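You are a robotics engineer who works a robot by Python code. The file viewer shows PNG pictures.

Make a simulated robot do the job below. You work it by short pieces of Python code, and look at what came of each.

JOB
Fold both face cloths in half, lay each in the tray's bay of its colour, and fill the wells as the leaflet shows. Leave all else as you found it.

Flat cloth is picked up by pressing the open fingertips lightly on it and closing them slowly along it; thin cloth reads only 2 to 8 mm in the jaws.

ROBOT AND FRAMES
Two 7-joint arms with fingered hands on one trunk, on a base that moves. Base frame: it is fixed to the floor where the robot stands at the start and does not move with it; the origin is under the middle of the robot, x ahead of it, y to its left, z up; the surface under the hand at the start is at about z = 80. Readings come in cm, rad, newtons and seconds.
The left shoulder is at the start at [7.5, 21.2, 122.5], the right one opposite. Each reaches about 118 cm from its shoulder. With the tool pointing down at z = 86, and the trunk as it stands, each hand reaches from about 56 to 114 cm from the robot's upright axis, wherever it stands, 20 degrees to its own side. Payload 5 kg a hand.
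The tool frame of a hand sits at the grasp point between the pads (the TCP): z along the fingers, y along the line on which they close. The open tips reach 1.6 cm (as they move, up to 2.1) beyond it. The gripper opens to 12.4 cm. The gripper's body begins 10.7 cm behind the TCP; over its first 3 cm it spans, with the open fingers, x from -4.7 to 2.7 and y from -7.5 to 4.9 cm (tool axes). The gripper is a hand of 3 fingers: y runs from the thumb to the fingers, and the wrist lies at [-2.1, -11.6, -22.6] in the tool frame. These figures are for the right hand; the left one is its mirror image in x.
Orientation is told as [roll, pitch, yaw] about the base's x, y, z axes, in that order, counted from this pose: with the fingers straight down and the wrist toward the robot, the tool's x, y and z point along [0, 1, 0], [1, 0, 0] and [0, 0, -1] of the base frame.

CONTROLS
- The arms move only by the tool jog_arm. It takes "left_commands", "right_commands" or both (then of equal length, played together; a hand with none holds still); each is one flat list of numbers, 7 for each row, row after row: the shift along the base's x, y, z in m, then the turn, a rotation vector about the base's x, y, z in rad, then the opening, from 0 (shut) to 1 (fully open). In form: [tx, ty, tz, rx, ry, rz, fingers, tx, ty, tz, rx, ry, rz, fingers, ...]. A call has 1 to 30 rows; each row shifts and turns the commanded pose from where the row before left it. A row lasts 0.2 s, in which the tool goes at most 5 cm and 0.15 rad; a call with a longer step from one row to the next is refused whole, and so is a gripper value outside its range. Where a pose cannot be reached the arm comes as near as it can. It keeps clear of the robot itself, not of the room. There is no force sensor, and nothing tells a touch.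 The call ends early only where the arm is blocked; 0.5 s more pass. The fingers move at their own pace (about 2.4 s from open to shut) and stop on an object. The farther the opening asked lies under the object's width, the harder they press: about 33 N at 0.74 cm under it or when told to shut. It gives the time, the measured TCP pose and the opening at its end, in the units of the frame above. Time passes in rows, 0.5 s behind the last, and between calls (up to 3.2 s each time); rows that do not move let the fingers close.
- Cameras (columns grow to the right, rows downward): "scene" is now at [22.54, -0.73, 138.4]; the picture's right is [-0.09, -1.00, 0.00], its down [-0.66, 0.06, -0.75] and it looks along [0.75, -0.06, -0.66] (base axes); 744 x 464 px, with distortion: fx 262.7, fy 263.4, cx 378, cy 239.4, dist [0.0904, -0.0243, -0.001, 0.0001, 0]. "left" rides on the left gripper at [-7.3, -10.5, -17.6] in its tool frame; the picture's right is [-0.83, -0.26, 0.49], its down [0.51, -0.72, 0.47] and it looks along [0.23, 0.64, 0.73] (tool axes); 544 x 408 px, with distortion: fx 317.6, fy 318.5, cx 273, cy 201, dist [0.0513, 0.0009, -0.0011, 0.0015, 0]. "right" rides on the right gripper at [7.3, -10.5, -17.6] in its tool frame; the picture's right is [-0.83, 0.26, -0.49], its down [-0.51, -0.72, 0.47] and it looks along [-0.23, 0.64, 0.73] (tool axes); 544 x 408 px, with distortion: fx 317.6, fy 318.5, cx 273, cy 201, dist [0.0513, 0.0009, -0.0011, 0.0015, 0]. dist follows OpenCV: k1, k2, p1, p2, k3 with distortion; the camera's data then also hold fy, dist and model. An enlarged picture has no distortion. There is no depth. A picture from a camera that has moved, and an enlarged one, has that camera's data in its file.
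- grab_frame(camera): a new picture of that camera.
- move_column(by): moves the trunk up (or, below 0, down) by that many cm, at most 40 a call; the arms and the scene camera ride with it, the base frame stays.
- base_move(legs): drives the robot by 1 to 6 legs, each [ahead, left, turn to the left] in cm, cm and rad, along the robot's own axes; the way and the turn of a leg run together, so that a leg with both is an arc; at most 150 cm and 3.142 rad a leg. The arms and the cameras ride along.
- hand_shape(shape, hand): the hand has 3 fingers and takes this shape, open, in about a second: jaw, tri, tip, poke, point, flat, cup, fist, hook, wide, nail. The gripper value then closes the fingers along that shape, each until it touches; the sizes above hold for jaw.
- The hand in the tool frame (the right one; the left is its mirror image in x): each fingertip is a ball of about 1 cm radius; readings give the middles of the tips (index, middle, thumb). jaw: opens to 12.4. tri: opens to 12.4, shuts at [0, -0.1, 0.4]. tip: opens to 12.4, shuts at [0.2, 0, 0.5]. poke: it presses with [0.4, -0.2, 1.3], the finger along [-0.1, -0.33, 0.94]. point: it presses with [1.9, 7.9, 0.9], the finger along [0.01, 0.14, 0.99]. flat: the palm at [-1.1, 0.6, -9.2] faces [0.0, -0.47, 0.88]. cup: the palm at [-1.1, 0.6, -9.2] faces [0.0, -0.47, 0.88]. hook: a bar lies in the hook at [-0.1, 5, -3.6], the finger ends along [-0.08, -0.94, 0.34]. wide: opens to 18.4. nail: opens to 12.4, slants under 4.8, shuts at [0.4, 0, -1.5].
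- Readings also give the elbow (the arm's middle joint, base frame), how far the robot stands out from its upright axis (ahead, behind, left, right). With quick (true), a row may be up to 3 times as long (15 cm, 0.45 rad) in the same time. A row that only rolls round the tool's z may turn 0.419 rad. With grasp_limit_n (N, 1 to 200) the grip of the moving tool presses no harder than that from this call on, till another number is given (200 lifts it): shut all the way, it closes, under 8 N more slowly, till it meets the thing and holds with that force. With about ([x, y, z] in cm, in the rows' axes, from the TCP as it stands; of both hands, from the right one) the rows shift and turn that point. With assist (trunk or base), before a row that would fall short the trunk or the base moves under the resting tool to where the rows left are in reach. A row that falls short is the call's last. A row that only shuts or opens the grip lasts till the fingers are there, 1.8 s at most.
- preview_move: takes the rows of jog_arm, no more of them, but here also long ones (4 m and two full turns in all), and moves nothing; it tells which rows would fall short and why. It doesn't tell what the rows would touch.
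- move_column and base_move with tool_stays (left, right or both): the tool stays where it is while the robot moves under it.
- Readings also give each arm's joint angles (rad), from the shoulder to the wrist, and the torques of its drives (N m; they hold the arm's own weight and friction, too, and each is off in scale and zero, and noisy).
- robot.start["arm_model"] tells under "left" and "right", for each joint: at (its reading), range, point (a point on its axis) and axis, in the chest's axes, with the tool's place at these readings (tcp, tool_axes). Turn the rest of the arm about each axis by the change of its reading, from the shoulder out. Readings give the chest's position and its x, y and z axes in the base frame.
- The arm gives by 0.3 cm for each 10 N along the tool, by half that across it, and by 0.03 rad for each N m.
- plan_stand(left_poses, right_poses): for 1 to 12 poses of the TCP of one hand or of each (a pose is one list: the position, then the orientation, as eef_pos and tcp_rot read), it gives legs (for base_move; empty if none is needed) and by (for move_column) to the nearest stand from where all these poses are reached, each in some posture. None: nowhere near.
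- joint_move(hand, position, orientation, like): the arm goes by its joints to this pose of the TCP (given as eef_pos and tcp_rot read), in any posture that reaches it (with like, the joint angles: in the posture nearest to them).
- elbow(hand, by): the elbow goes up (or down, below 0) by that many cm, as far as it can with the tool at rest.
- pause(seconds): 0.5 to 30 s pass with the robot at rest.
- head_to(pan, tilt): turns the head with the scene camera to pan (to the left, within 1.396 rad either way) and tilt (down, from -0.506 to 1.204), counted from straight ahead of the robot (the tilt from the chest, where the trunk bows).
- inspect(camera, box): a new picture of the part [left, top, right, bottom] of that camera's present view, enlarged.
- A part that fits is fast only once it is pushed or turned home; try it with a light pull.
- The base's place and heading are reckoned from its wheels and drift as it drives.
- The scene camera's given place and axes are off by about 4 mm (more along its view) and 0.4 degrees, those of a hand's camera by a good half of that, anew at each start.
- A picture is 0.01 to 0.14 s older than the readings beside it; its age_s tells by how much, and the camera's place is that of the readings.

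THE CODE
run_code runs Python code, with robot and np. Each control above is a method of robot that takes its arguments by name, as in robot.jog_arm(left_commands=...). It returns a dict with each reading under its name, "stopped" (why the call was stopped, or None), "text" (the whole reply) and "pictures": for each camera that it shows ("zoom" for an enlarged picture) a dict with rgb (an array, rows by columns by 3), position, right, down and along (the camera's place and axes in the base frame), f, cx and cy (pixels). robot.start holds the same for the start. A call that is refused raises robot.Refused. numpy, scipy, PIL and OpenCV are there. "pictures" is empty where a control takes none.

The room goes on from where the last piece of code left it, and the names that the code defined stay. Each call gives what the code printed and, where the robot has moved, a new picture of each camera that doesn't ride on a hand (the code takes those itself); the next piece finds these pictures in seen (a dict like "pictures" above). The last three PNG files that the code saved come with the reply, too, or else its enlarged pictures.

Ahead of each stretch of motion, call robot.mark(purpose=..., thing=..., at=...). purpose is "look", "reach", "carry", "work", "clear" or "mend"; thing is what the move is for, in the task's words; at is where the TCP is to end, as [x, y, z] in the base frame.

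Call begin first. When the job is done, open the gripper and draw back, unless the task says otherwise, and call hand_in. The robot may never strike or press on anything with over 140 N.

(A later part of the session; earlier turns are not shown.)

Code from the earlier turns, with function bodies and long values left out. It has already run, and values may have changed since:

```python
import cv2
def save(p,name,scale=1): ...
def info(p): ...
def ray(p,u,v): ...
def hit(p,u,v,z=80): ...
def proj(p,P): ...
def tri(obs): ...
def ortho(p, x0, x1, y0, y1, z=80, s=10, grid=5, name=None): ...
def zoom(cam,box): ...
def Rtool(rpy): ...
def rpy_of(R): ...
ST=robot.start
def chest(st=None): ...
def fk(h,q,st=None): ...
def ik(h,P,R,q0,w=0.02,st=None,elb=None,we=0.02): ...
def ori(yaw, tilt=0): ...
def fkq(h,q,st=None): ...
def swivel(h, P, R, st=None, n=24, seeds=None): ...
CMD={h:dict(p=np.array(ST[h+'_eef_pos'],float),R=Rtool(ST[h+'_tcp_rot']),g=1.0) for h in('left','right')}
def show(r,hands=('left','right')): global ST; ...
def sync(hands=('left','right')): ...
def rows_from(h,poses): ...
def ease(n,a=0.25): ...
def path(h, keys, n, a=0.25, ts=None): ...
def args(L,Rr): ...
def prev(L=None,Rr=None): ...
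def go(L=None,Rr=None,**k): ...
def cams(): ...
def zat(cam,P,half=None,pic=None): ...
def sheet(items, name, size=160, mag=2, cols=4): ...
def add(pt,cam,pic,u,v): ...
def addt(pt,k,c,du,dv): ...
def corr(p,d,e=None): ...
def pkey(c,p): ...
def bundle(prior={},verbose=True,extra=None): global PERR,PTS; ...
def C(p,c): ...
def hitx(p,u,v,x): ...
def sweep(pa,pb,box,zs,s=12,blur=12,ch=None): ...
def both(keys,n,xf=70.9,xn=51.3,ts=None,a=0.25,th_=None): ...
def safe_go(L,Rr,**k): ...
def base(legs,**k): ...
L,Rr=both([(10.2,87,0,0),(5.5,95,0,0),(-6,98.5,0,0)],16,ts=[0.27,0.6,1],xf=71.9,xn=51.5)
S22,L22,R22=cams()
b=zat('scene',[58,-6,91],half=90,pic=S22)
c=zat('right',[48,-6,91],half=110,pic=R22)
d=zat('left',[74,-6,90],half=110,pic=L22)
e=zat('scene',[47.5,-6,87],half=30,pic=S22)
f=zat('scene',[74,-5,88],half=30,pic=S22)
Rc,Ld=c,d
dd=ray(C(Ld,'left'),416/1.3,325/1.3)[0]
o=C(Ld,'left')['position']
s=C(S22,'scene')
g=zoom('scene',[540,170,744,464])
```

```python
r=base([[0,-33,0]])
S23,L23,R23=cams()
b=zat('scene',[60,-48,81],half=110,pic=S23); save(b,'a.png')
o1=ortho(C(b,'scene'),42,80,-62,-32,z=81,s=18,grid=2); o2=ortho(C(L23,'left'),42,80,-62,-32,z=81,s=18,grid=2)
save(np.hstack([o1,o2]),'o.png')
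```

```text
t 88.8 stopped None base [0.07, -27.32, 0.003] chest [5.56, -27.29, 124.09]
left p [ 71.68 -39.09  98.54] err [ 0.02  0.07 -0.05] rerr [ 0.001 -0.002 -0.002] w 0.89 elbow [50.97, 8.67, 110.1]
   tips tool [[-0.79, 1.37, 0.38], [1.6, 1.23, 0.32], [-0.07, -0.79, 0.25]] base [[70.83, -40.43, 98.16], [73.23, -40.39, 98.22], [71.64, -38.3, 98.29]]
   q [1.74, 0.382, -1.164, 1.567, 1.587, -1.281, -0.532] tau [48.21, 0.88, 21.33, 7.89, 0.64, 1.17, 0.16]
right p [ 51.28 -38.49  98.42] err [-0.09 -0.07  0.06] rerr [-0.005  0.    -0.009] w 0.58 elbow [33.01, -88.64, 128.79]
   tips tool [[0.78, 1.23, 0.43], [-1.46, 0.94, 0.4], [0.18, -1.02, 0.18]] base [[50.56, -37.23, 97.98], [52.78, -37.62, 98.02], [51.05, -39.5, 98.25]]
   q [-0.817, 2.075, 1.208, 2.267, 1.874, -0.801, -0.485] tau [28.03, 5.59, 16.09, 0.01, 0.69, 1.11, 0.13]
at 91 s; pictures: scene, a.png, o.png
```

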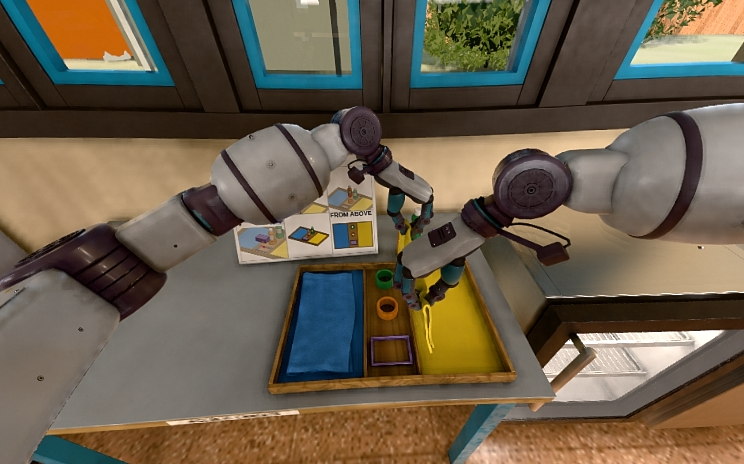

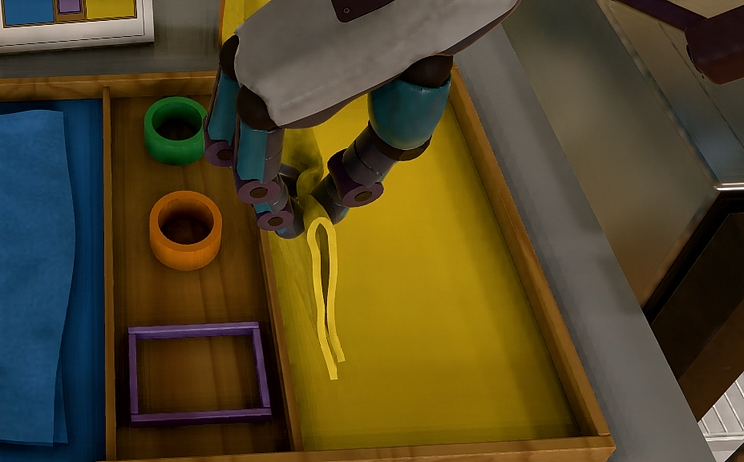

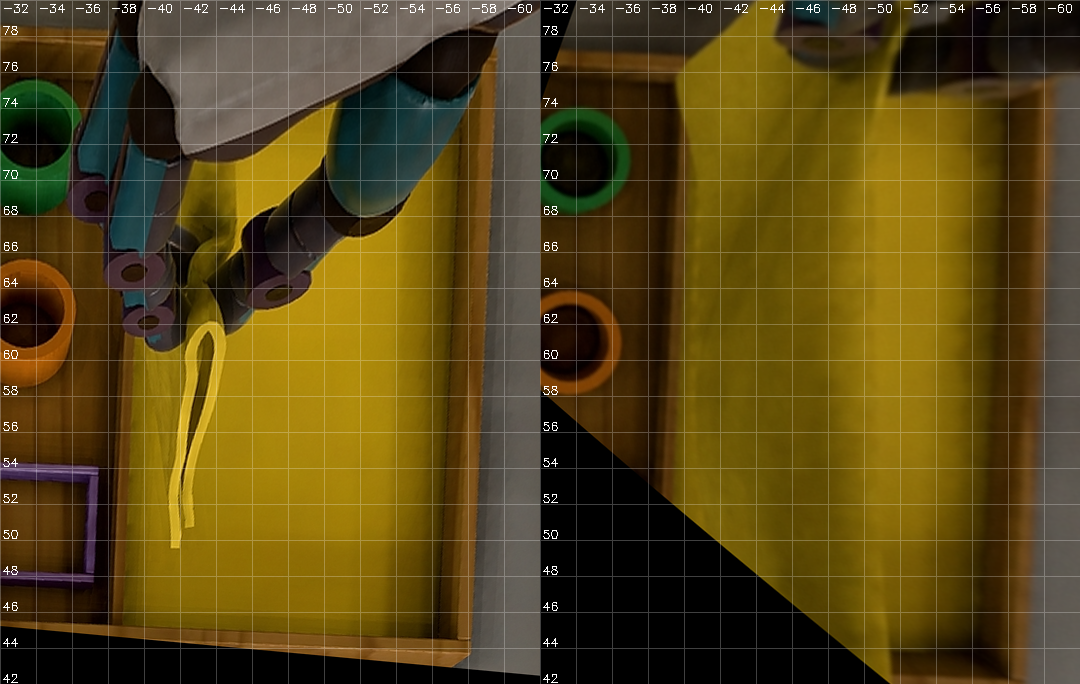

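```python
kw=dict(xf=70.7,xn=50.3)
def two(keysL,keysR,n,ts=None,a=0.25,yaw=-0.04):
    L=path('left',[([kw['xf'],y,z],ori(-np.pi/2+yaw,t),g) for y,z,t,g in keysL],n,ts=ts,a=a)
    Rr=path('right',[([kw['xn'],y,z],ori(np.pi/2+yaw,t),g) for y,z,t,g in keysR],n,ts=ts,a=a)
    return L,Rr
L,Rr=two([(-50.5,98,0,0),(-55.2,95.6,0,0),(-55.6,93.2,0,0)],[(-49,98,0,0),(-53.1,95.6,0,0),(-53.4,93.2,0,0)],13,ts=[0.55,0.83,1])
r=safe_go(L,Rr)
S24,L24,R24=cams()
b=zat('scene',[58,-52,84],half=95,pic=S24); save(b,'a.png')
save(np.hstack([L24['rgb'],R24['rgb']]),'b.png',1.3)
```

```text
t 93.5 stopped None base [0.06, -27.29, 0.003] chest [5.71, -27.11, 124.06]
left p [ 70.68 -55.49  92.91] err [-0.02  0.11 -0.29] rerr [-0.001 -0.002 -0.003] w 0.89 elbow [53.31, -4.82, 108.58]
   tips tool [[-0.79, 1.37, 0.38], [1.6, 1.23, 0.32], [-0.07, -0.79, 0.25]] base [[69.83, -56.83, 92.53], [72.23, -56.79, 92.59], [70.64, -54.7, 92.66]]
   q [1.724, 0.089, -1.248, 1.346, 1.459, -1.183, -0.476] tau [50.23, -3.32, 19.45, 8.97, 0.58, 1.31, 0.28]
right p [ 50.35 -53.22  93.21] err [0.05 0.18 0.01] rerr [-0.007  0.    -0.009] w 0.58 elbow [20.45, -94.47, 124.68]
   tips tool [[0.78, 1.23, 0.43], [-1.46, 0.94, 0.4], [0.18, -1.02, 0.18]] base [[49.63, -51.96, 92.77], [51.85, -52.36, 92.8], [50.12, -54.23, 93.04]]
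   q [-0.834, 1.773, 1.119, 2.208, 1.983, -0.915, -0.901] tau [20.79, 4.7, 15.47, 1.32, 0.92, 0.75, 0.16]
at 94 s; pictures: scene, a.png, b.png
```

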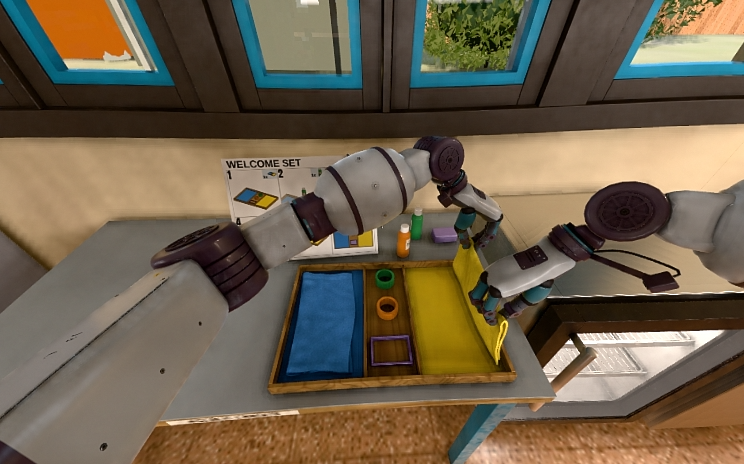

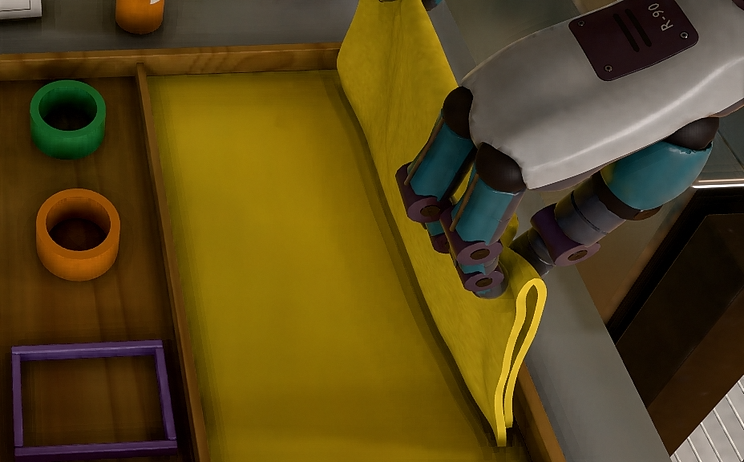

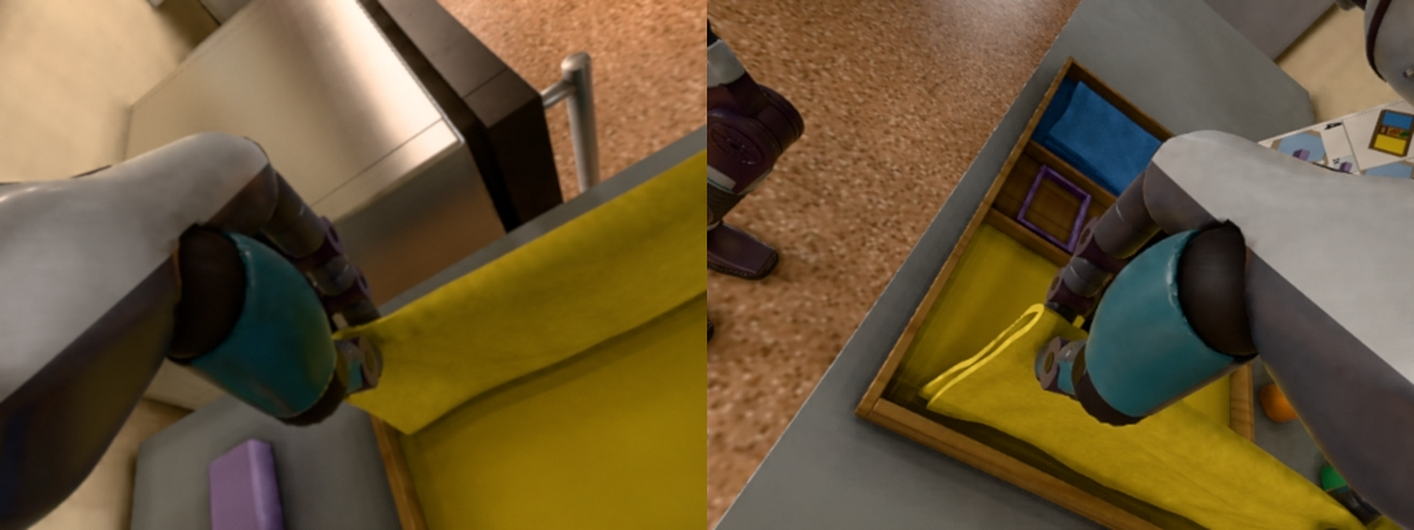

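```python
L,Rr=two([(-54.7,91.3,-0.06,0),(-50.6,87.7,-0.25,0),(-46.3,84.9,-0.42,0),(-44.3,84.2,-0.46,0)],[(-52.7,91.2,-0.06,0),(-49.1,87.6,-0.25,0),(-45.4,84.8,-0.42,0),(-43.7,84.1,-0.46,0)],14,ts=[0.18,0.55,0.87,1])
r=safe_go(L,Rr)
S25,L25,R25=cams()
b=zat('scene',[56,-48,82],half=95,pic=S25); save(b,'a.png')
save(np.hstack([L25['rgb'],R25['rgb']]),'b.png',1.3)
o1=ortho(C(b,'scene'),42,80,-62,-32,z=81.5,s=18,grid=2); o2=ortho(C(L25,'left'),42,80,-62,-32,z=81.5,s=18,grid=2);o3=ortho(C(R25,'right'),42,80,-62,-32,z=81.5,s=18,grid=2)
save(np.hstack([o1,o2,o3]),'o.png')
```

```text
t 97.3 stopped None base [0.07, -27.29, 0.003] chest [5.7, -27.12, 124.11]
left p [ 70.87 -44.29  84.24] err [0.17 0.01 0.04] rerr [ 0.007 -0.001  0.002] w 0.9 elbow [43.79, 8.59, 95.13]
   tips tool [[-0.75, 1.42, 0.4], [1.6, 1.23, 0.32], [-0.18, -0.67, 0.12]] base [[70.07, -45.72, 84.49], [72.42, -45.59, 84.52], [70.72, -43.73, 83.84]]
   q [1.358, 0.374, -1.033, 1.496, 1.716, -0.918, -0.955] tau [45.5, 0.44, 17.56, 14.17, 1.08, 1.07, 0.38]
right p [ 50.19 -43.64  84.25] err [-0.11  0.06  0.15] rerr [-0.003 -0.005 -0.004] w 0.38 elbow [40.8, -82.29, 128.2]
   tips tool [[0.77, 1.1, 0.35], [-1.61, 0.76, 0.38], [0.06, -1.03, 0.33]] base [[49.47, -42.78, 83.43], [51.83, -43.19, 83.61], [50.08, -44.71, 84.41]]
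   q [-0.874, 2.286, 0.981, 2.239, 1.417, -0.965, -0.164] tau [29.92, 2.6, 14.98, 1.09, 0.39, 0.45, 0.08]
at 97 s; pictures: scene, a.png, b.png, o.png
```

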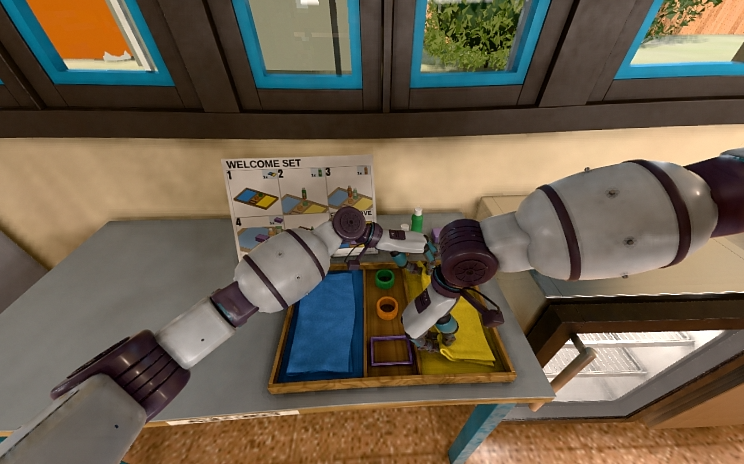

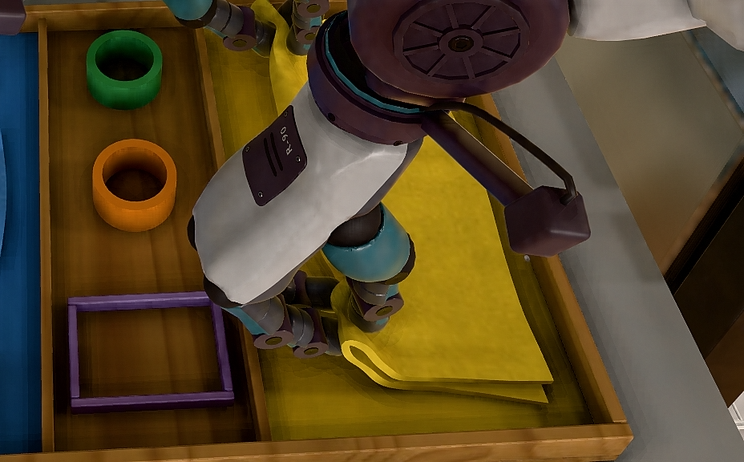

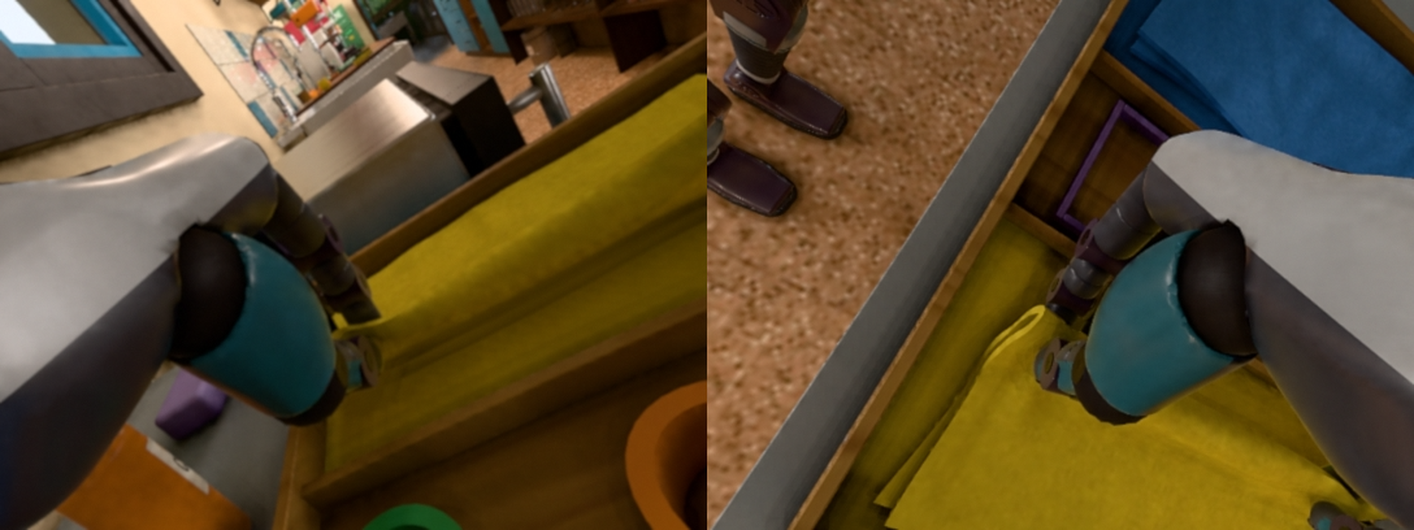

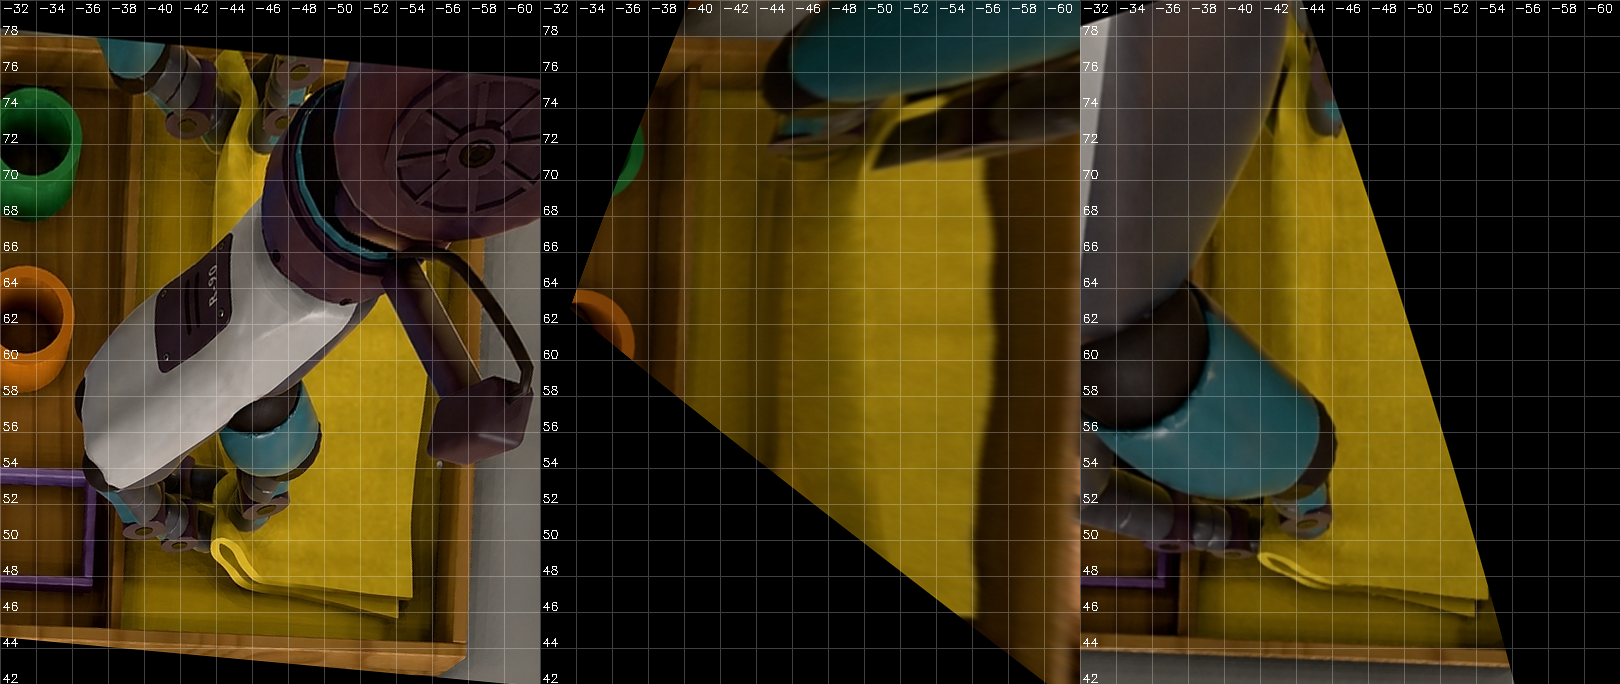

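```python
robot.mark(purpose="clear",thing="yellow face cloth",at=[53,-38,92])
def chain(h,*segs):
    keep=dict(CMD[h]); out=[]
    for sg in segs:
        ps=sg(h) if callable(sg) else sg
        out+=ps; CMD[h]=dict(p=np.array(ps[-1][0],float),R=ps[-1][1],g=ps[-1][2])
    CMD[h]=keep; return out
pl=CMD['left']['p']+[0,0,0.3]; pr_=CMD['right']['p']+[0,0,0.3]; RL=CMD['left']['R']; RR=CMD['right']['R']
L=chain('left',[(pl,RL,0.1),(pl,RL,0.18)],lambda h:path(h,[(pl+[0,2.6,2.3],RL,0.18),([69,-33,92.5],ori(-np.pi/2,-0.25),0.25),([64,-16,98],ori(-np.pi/2,-0.08),0.4),([62,-8,99],ori(-np.pi/2),0.5)],26,ts=[0.12,0.33,0.65,1],a=0.2))
Rr=chain('right',[(pr_,RR,0.1),(pr_,RR,0.18)],lambda h:path(h,[(pr_+[0,2.6,2.3],RR,0.18),([52,-39,92],ori(np.pi/2-0.12,-0.25),0.25),([64,-44,99],ori(1.0),0.4),([82,-47,101],ori(0.5),0.5)],26,ts=[0.12,0.33,0.65,1],a=0.2))
r=safe_go(L,Rr)
if r:
    S26,L26,R26=cams()
    b=zat('scene',[60,-35,82],half=140,pic=S26); save(b,'a.png')
    save(np.hstack([L26['rgb'],R26['rgb']]),'b.png',1.4)
```

```text
t 103.7 stopped None base [0.07, -27.29, 0.003] chest [5.65, -27.14, 124.27]
left p [62.2  -7.84 98.86] err [ 0.2   0.16 -0.14] rerr [-0.004  0.    -0.001] w 6.09 elbow [32.53, 33.27, 111.66]
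   tips tool [[-0.9, 3.97, 0.47], [1.56, 4.01, 0.56], [0.07, -4.1, 0.27]] base [[61.3, -11.81, 98.41], [63.76, -11.85, 98.32], [62.27, -3.74, 98.57]]
   q [1.543, 1.019, -0.969, 1.95, 1.817, -1.323, -0.742] tau [35.12, 12.0, 19.33, 5.91, 0.86, 1.07, 0.29]
right p [ 81.98 -46.91 101.02] err [-0.02  0.09  0.02] rerr [-0.002  0.007 -0.007] w 6.09 elbow [39.97, -82.67, 131.55]
   tips tool [[0.9, 4.01, 0.46], [-1.56, 3.99, 0.47], [0.05, -4.19, 0.3]] base [[85.08, -44.22, 100.53], [86.23, -46.4, 100.52], [78.26, -48.85, 100.75]]
   q [-0.798, 2.278, 1.173, 1.71, 1.485, -0.773, 0.422] tau [38.41, 5.46, 18.95, -3.66, -0.05, 1.22, 0.09]
at 104 s; pictures: scene, a.png, b.png
```

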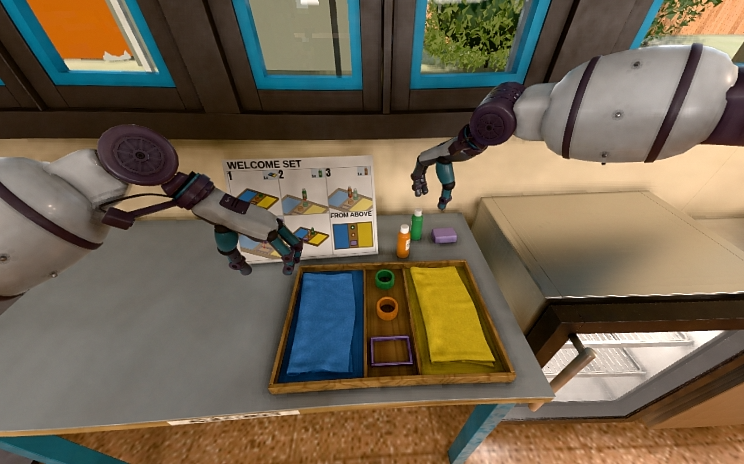

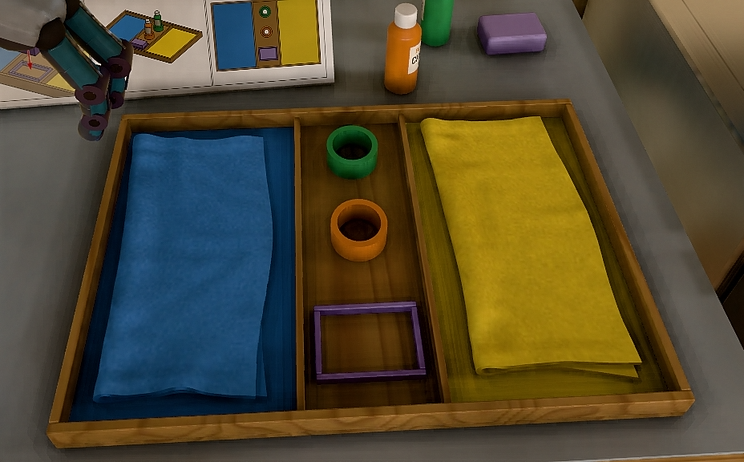

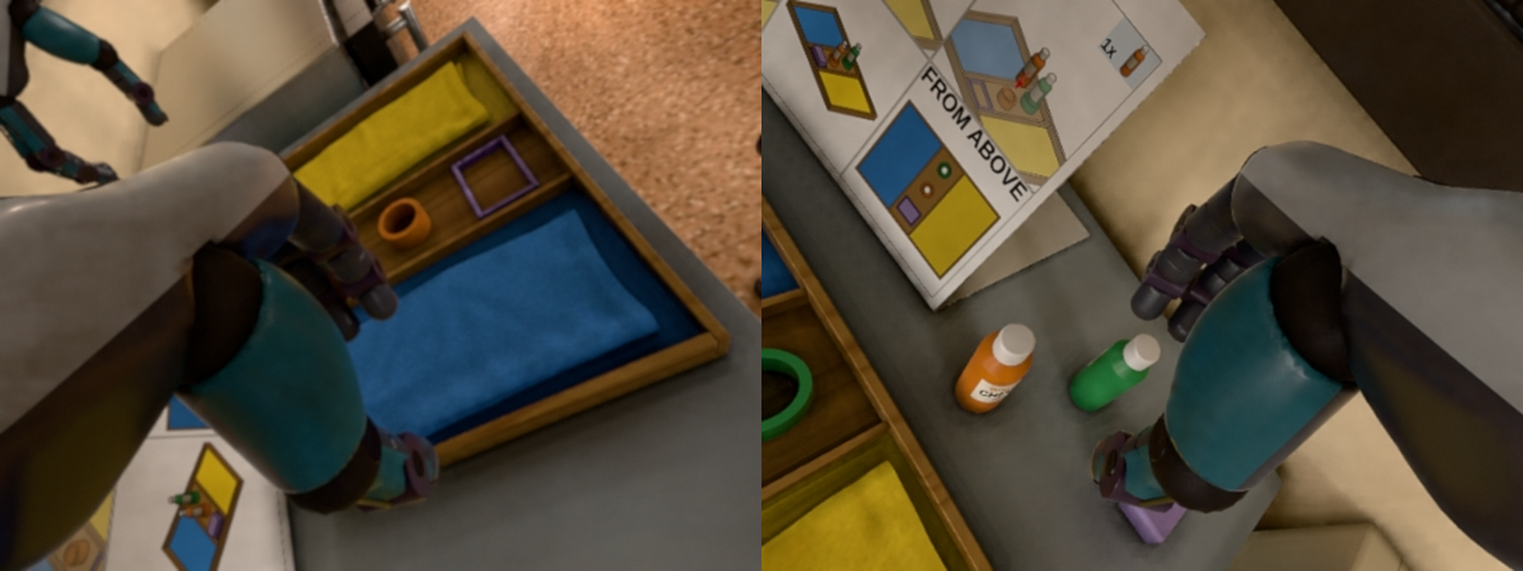

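```python
Sb=zoom('scene',[388,200,468,262]); save(Sb,'a.png')
Rb=zoom('right',[125,205,305,340]); save(Rb,'b.png',1.5)
Sw=zoom('scene',[320,262,450,374]); save(Sw,'c.png',1.5)
Lw=zoom('left',[255,85,405,197])
```

```text
at 104 s; pictures: a.png, b.png, c.png
```

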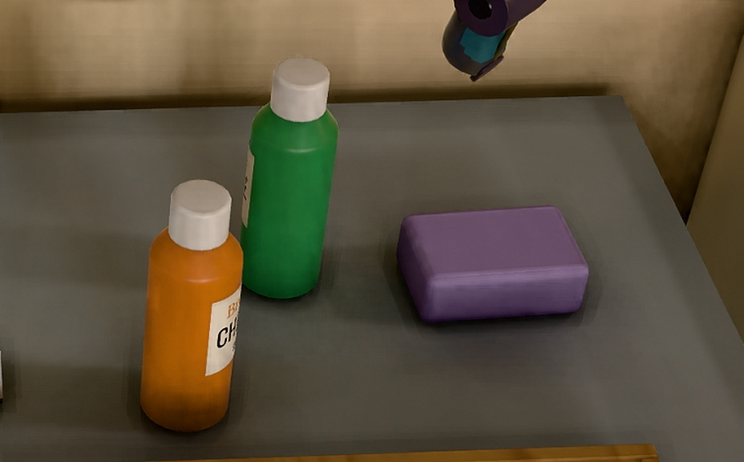

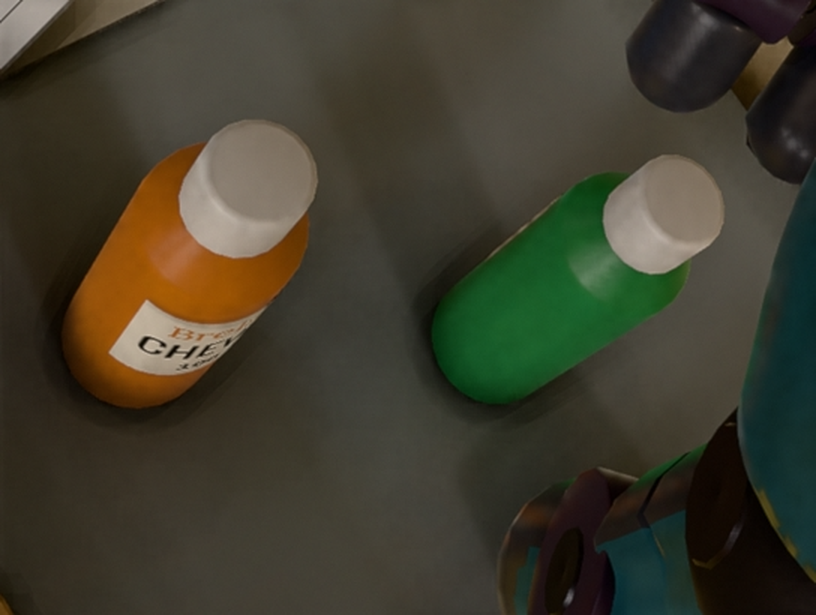

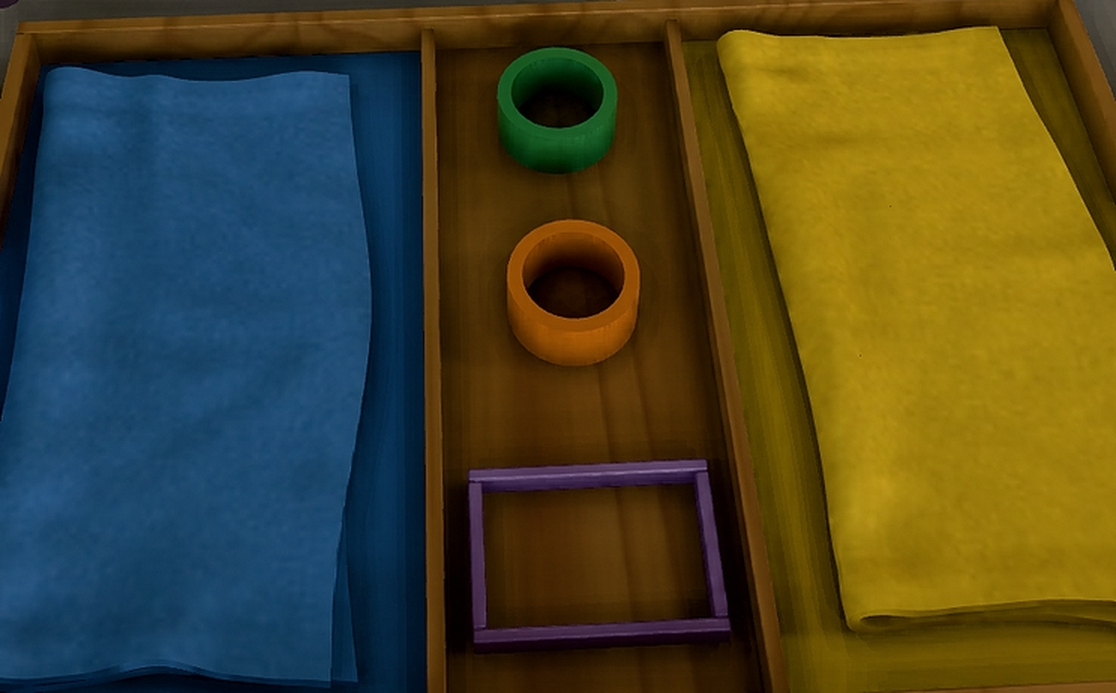

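```python
def draw(p,curves,name=None,mag=1.5,pts=()):
    im=cv2.resize(np.ascontiguousarray(p['rgb']),None,fx=mag,fy=mag,interpolation=cv2.INTER_CUBIC)
    im=np.clip(255*(im/255.)**0.8,0,255).astype(np.uint8)
    for cv_ in curves:
        uv=((np.atleast_2d(proj(p,cv_))+0.5)*mag-0.5)
        cv2.polylines(im,[np.round(uv*8).astype(np.int32)],True,(255,0,255),1,cv2.LINE_AA,3)
    for P in pts:
        u,v=(proj(p,P)+0.5)*mag-0.5; cv2.drawMarker(im,(int(round(u)),int(round(v))),(0,255,255),cv2.MARKER_CROSS,10,1)
    if name: save(im,name)
    return im
def circ(c,r,z=None):
    a=np.linspace(0,2*np.pi,48,endpoint=False); z=c[2] if z is None else z
    return np.stack([c[0]+r*np.cos(a),c[1]+r*np.sin(a),np.full(48,z)],1)
def ball(p,c,r=1.0):
    d=np.array(c)-p['position']; d/=np.linalg.norm(d); u=np.cross(d,[0.3,0.5,0.1]); u/=np.linalg.norm(u); v=np.cross(d,u)
    a=np.linspace(0,2*np.pi,32,endpoint=False); return np.array(c)+r*(np.outer(np.cos(a),u)+np.outer(np.sin(a),v))
def tips(h,st=None):
    st=st or ST; return (Rtool(st[h+'_tcp_rot'])@np.array(st[h+'_fingertips']).T).T+np.array(st[h+'_eef_pos'])
sb=C(Sb,'scene'); rb=C(Rb,'right')
gc,e1=tri([(sb,301,73),(rb,677/1.5,201/1.5)]); oc,e2=tri([(sb,201,196),(rb,263/1.5,173/1.5)])
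print(gc,e1,oc,e2)
cur=[circ(gc,1.1),circ(gc,1.75,80.2),circ(gc,1.75,88.6),circ(oc,1.1),circ(oc,1.75,80.2),circ(oc,1.75,88.6)]
draw(sb,cur+[ball(sb,t) for t in tips('right')],'a.png'); draw(rb,cur+[ball(rb,t) for t in tips('right')],'b.png')
```

```text
[ 89.9576083  -46.24814522  91.87997096] [0.05159103966040191, 0.05159103966041489] [ 82.33010477 -40.69382831  91.61356961] [0.04084600478488344, 0.04084600478488043]
at 104 s; pictures: a.png, b.png
```

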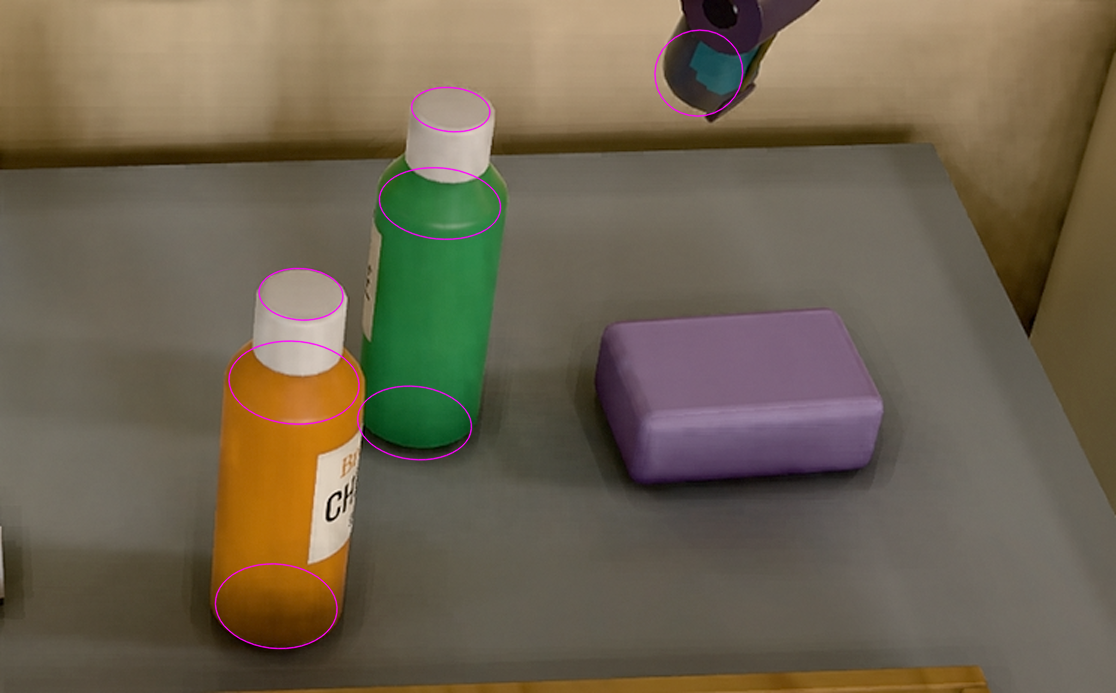

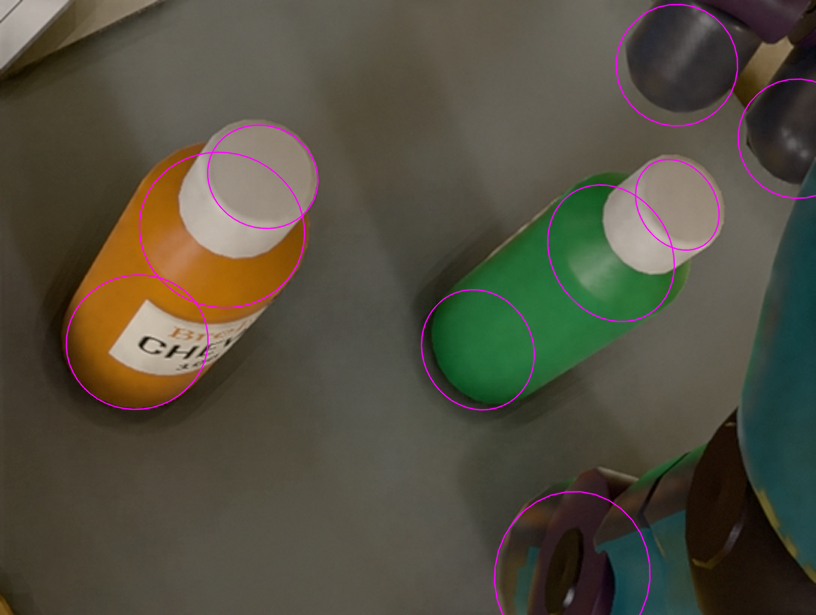

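```python
def tcp_for(c,R,z,off=(-0.3,0.05)):
    p=np.array([c[0],c[1],z])-R[:,0]*off[0]-R[:,1]*off[1]; return p
Rg=ori(0.35); pg=tcp_for([90.2,-46.3],Rg,87.8)
robot.mark(purpose="reach",thing="green bottle",at=pg.round(1).tolist())
Rr=path('right',[([88.5,-46.3,97.3],ori(0.38),0.5),(pg+[0,0,6],Rg,0.5),(pg,Rg,0.5)],13,ts=[0.38,0.6,1])
r=safe_go(None,Rr)
if r:
    S27,L27,R27=cams()
    a=zat('scene',[90,-46,88],half=36,pic=S27); b=zat('right',[90,-46.3,87],half=110,pic=R27)
    g0=np.array([90.2,-46.3,91.75])
    cur=[circ(g0,1.2),circ(g0,1.85,80.3),circ(g0,1.85,88.9)]
    draw(C(a,'scene'),cur,'a.png',mag=1.2); draw(C(b,'right'),cur,'b.png')
```

```text
t 107.7 stopped stopped in row 13 (right hand): the arm was blocked; the commanded pose is now the measured one base [0.07, -27.29, 0.003] chest [5.65, -27.11, 123.95]
right p [ 90.25 -45.57  92.43] err [0.2  0.47 4.63] rerr [-0.029  0.066 -0.003] w 6.27 elbow [46.95, -75.15, 128.69]
   tips tool [[0.82, 4.1, 0.52], [-1.63, 4.08, 0.49], [-0.08, -4.23, 0.4]] base [[93.78, -43.42, 91.61], [94.6, -45.73, 91.66], [86.28, -47.09, 92.34]]
   q [-0.908, 2.487, 1.121, 1.41, 1.492, -0.737, 0.497] tau [40.62, 1.96, 15.42, -3.79, -0.05, 0.97, -0.08]
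time: 107.7
left_eef_pos: [62.18, -7.8, 98.82]
left_tcp_rot: [0.002, -0.004, -1.572]
left_grip_width: 6.09
left_shape: jaw
left_fingertips: [[-0.9, 3.97, 0.47], [1.56, 4.01, 0.56], [-0.03, -4.08, 0.32]]
left_joint angles: [1.55, 1.019, -0.965, 1.95, 1.82, -1.328, -0.74]
left_joint torques: [34.7, 12.25, 18.87, 5.88, 0.97, 1.13, 0.21]
left_elbow: [32.43, 33.17, 111.3]
right_eef_pos: [90.25, -45.57, 92.43]
right_tcp_rot: [-0.005, 0.072, 0.347]
right_grip_width: 6.27
right_shape: jaw
right_fingertips: [[0.82, 4.1, 0.52], [-1.63, 4.08, 0.49], [-0.08, -4.23, 0.4]]
right_joint angles: [-0.908, 2.487, 1.121, 1.41, 1.492, -0.737, 0.497]
right_joint torques: [40.62, 1.96, 15.42, -3.79, -0.05, 0.97, -0.08]
right_elbow: [46.95, -75.15, 128.69]
right joints allow a turn about the tool's z of: [0.873, -0.873]
trunk travel left (down, up): [-42.5, 13.8]
robot x, y, heading: [0.07, -27.29, 0.003]
stands out: [99.3, 26.2, 69.7, 57.2]
chest position: [5.65, -27.11, 123.95]
chest axes: [[0.8842, -0.0021, -0.467], [0.0023, 1.0, -0.0001], [0.467, -0.001, 0.8842]]
head pan, tilt: [-0.087, 0.721]
stopped in row 13 (right hand): the arm was blocked; the commanded pose is now the measured one
at 108 s; pictures: scene, a.png, b.png
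```

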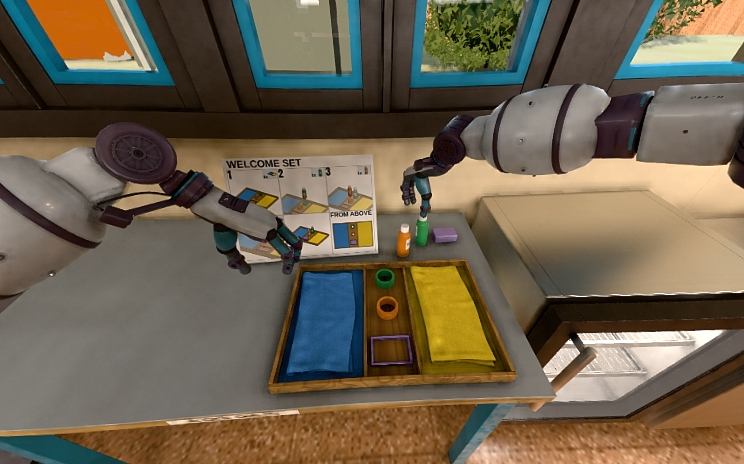

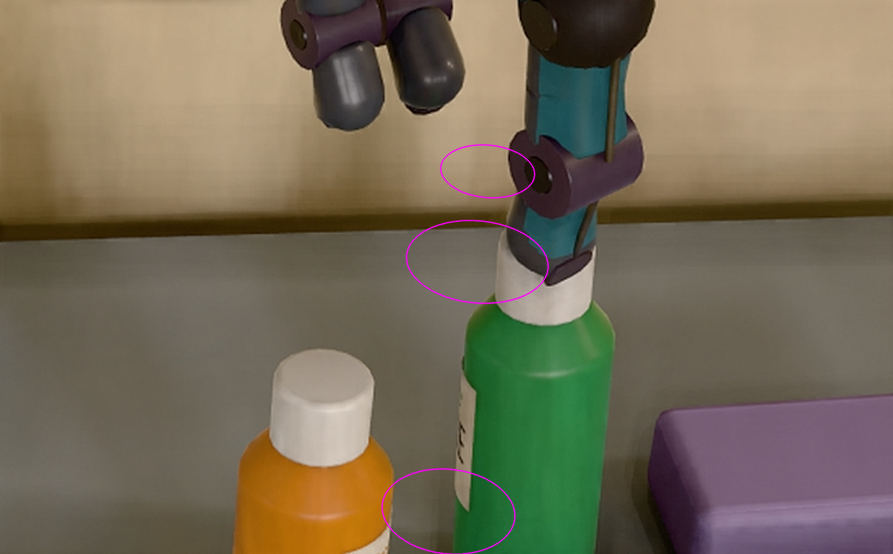

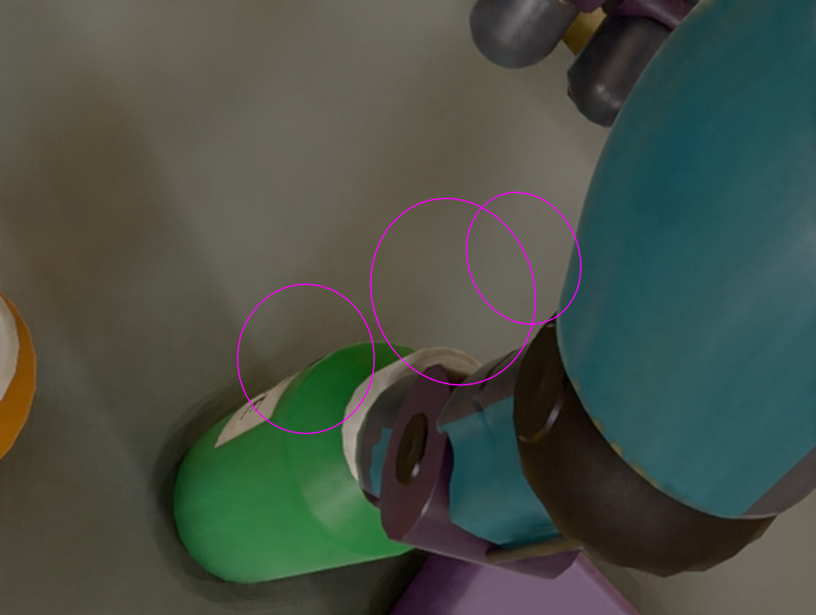

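```python
sync(['right']); CMD['right']['g']=0.5
Sb2=zoom('scene',[388,200,468,262]); 
im=np.hstack([Sb['rgb'],Sb2['rgb']]); save(im,'a.png')
R27=robot.grab_frame(camera='right')['pictures']['right']; save(R27,'b.png',1.5)
print('base centre guess',hit(C(b,'right'),243/1.5,508/1.5,80.4))
```

```text
base centre guess [ 86.56056048 -47.57790509  80.4       ]
at 108 s; pictures: a.png, b.png
```

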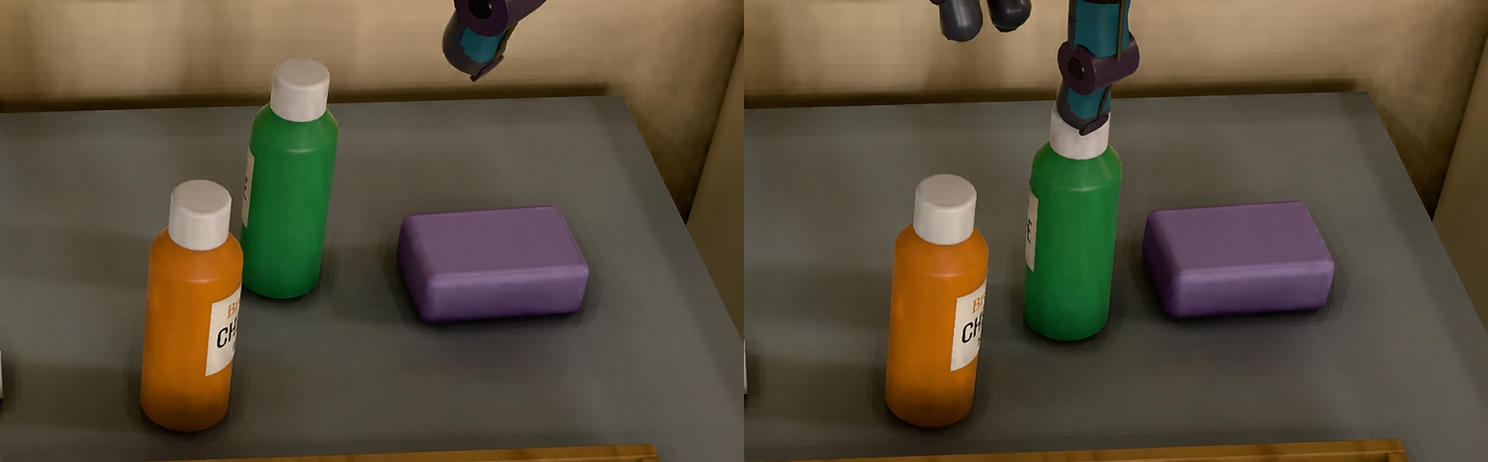

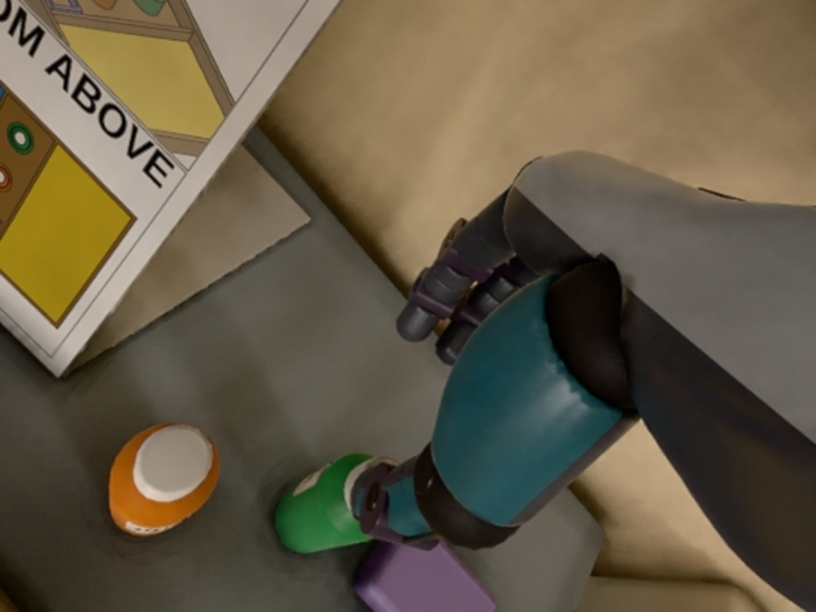

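```python
gc=np.array([86.5,-47.5])
pg=tcp_for(gc,Rg,87.8)
robot.mark(purpose="mend",thing="green bottle",at=pg.round(1).tolist())
p0=CMD['right']['p'].copy(); R0_=CMD['right']['R']
Rr=path('right',[(p0+[0,0,1.8],R0_,0.5),([88.3,-46.4,95.2],Rg,0.5),(pg+[0,0,6.6],Rg,0.5)],9,ts=[0.35,0.7,1])
r=safe_go(None,Rr)
if r:
    S28,L28,R28=cams()
    a=zat('scene',[86.5,-46,87],half=40,pic=S28); b=zat('right',[86.5,-47.5,88],half=100,pic=R28)
    g0=np.array([*gc,91.75])
    cur=[circ(g0,1.2),circ(g0,1.85,80.3),circ(g0,1.85,88.9)]
    draw(C(a,'scene'),cur,'a.png',mag=1.2); draw(C(b,'right'),cur,'b.png')
```

```text
t 109.9 stopped None base [0.07, -27.29, 0.003] chest [5.76, -27.16, 123.98]
right p [ 86.29 -47.28  94.19] err [-0.06 -0.04 -0.21] rerr [-0.    -0.009 -0.003] w 6.17 elbow [43.08, -79.59, 129.53]
   tips tool [[0.9, 4.01, 0.52], [-1.63, 4.08, 0.49], [0.09, -4.02, 0.36]] base [[89.76, -45.07, 93.7], [90.69, -47.43, 93.74], [82.48, -48.56, 93.8]]
   q [-0.855, 2.36, 1.101, 1.607, 1.33, -0.686, 0.648] tau [41.55, 2.76, 19.46, -3.83, -0.05, 1.05, 0.13]
at 110 s; pictures: scene, a.png, b.png
```

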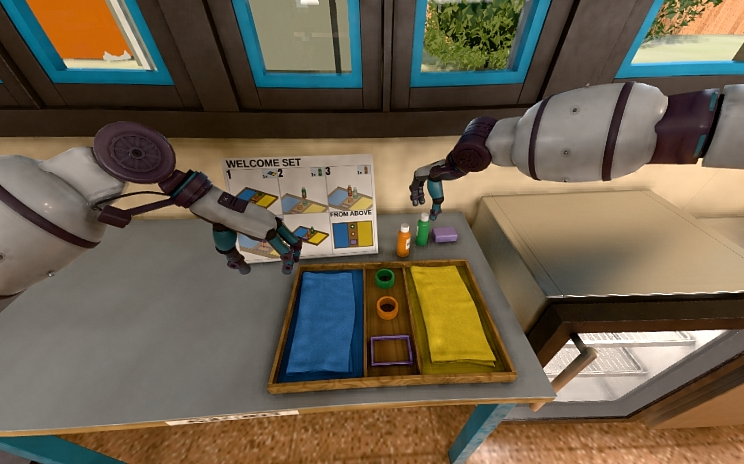

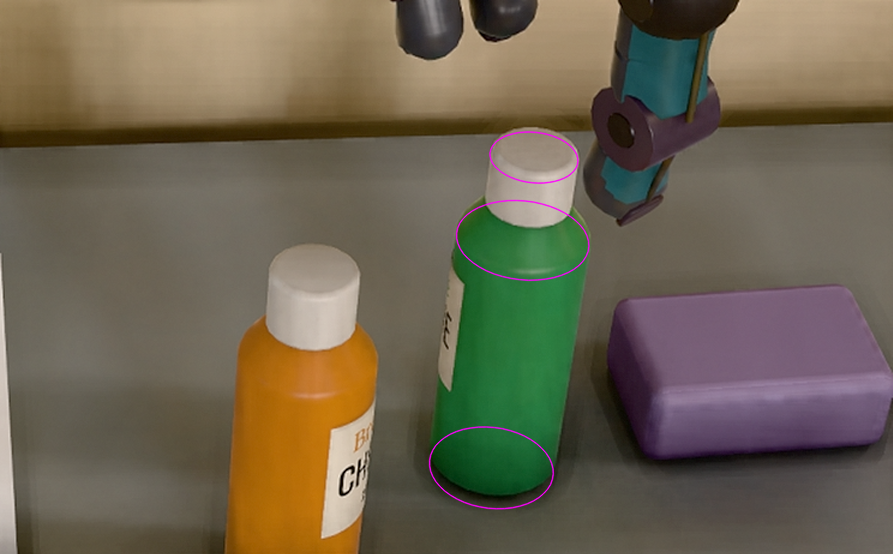

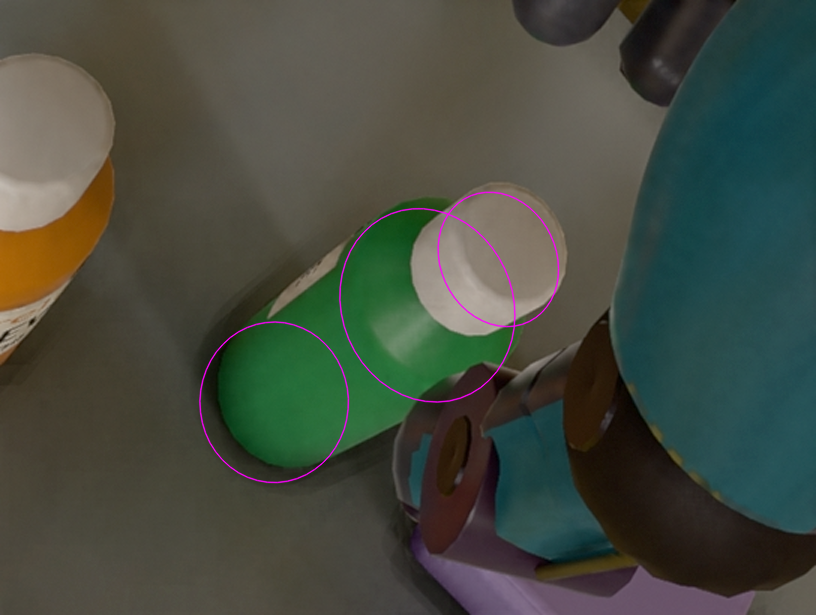

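```python
gc=np.array([86.7,-47.48]); pg=tcp_for(gc,Rg,87.9)
robot.mark(purpose="reach",thing="green bottle",at=pg.round(1).tolist())
Rr=path('right',[(pg,Rg,0.45)],8)
r=safe_go(None,Rr)
if r and not r['stopped']:
    b=zat('right',[86.7,-47.5,87],half=110); g0=np.array([*gc,91.75])
    cur=[circ(g0,1.2),circ(g0,1.85,80.3),circ(g0,1.85,88.9)]
    draw(C(b,'right'),cur,'b.png')
```

```text
t 111.8 stopped None base [0.07, -27.29, 0.003] chest [5.81, -27.07, 123.78]
right p [ 86.58 -47.13  87.72] err [ 0.03  0.09 -0.18] rerr [ 0.001 -0.006 -0.003] w 5.63 elbow [44.25, -78.84, 126.4]
   tips tool [[0.73, 3.76, 0.48], [-1.59, 3.79, 0.5], [-0.05, -3.96, 0.41]] base [[89.87, -45.16, 87.26], [90.69, -47.34, 87.24], [82.88, -48.52, 87.29]]
   q [-0.935, 2.384, 1.079, 1.573, 1.244, -0.616, 0.705] tau [41.58, 1.11, 18.43, -2.77, -0.27, 1.28, 0.01]
at 112 s; pictures: scene, b.png
```

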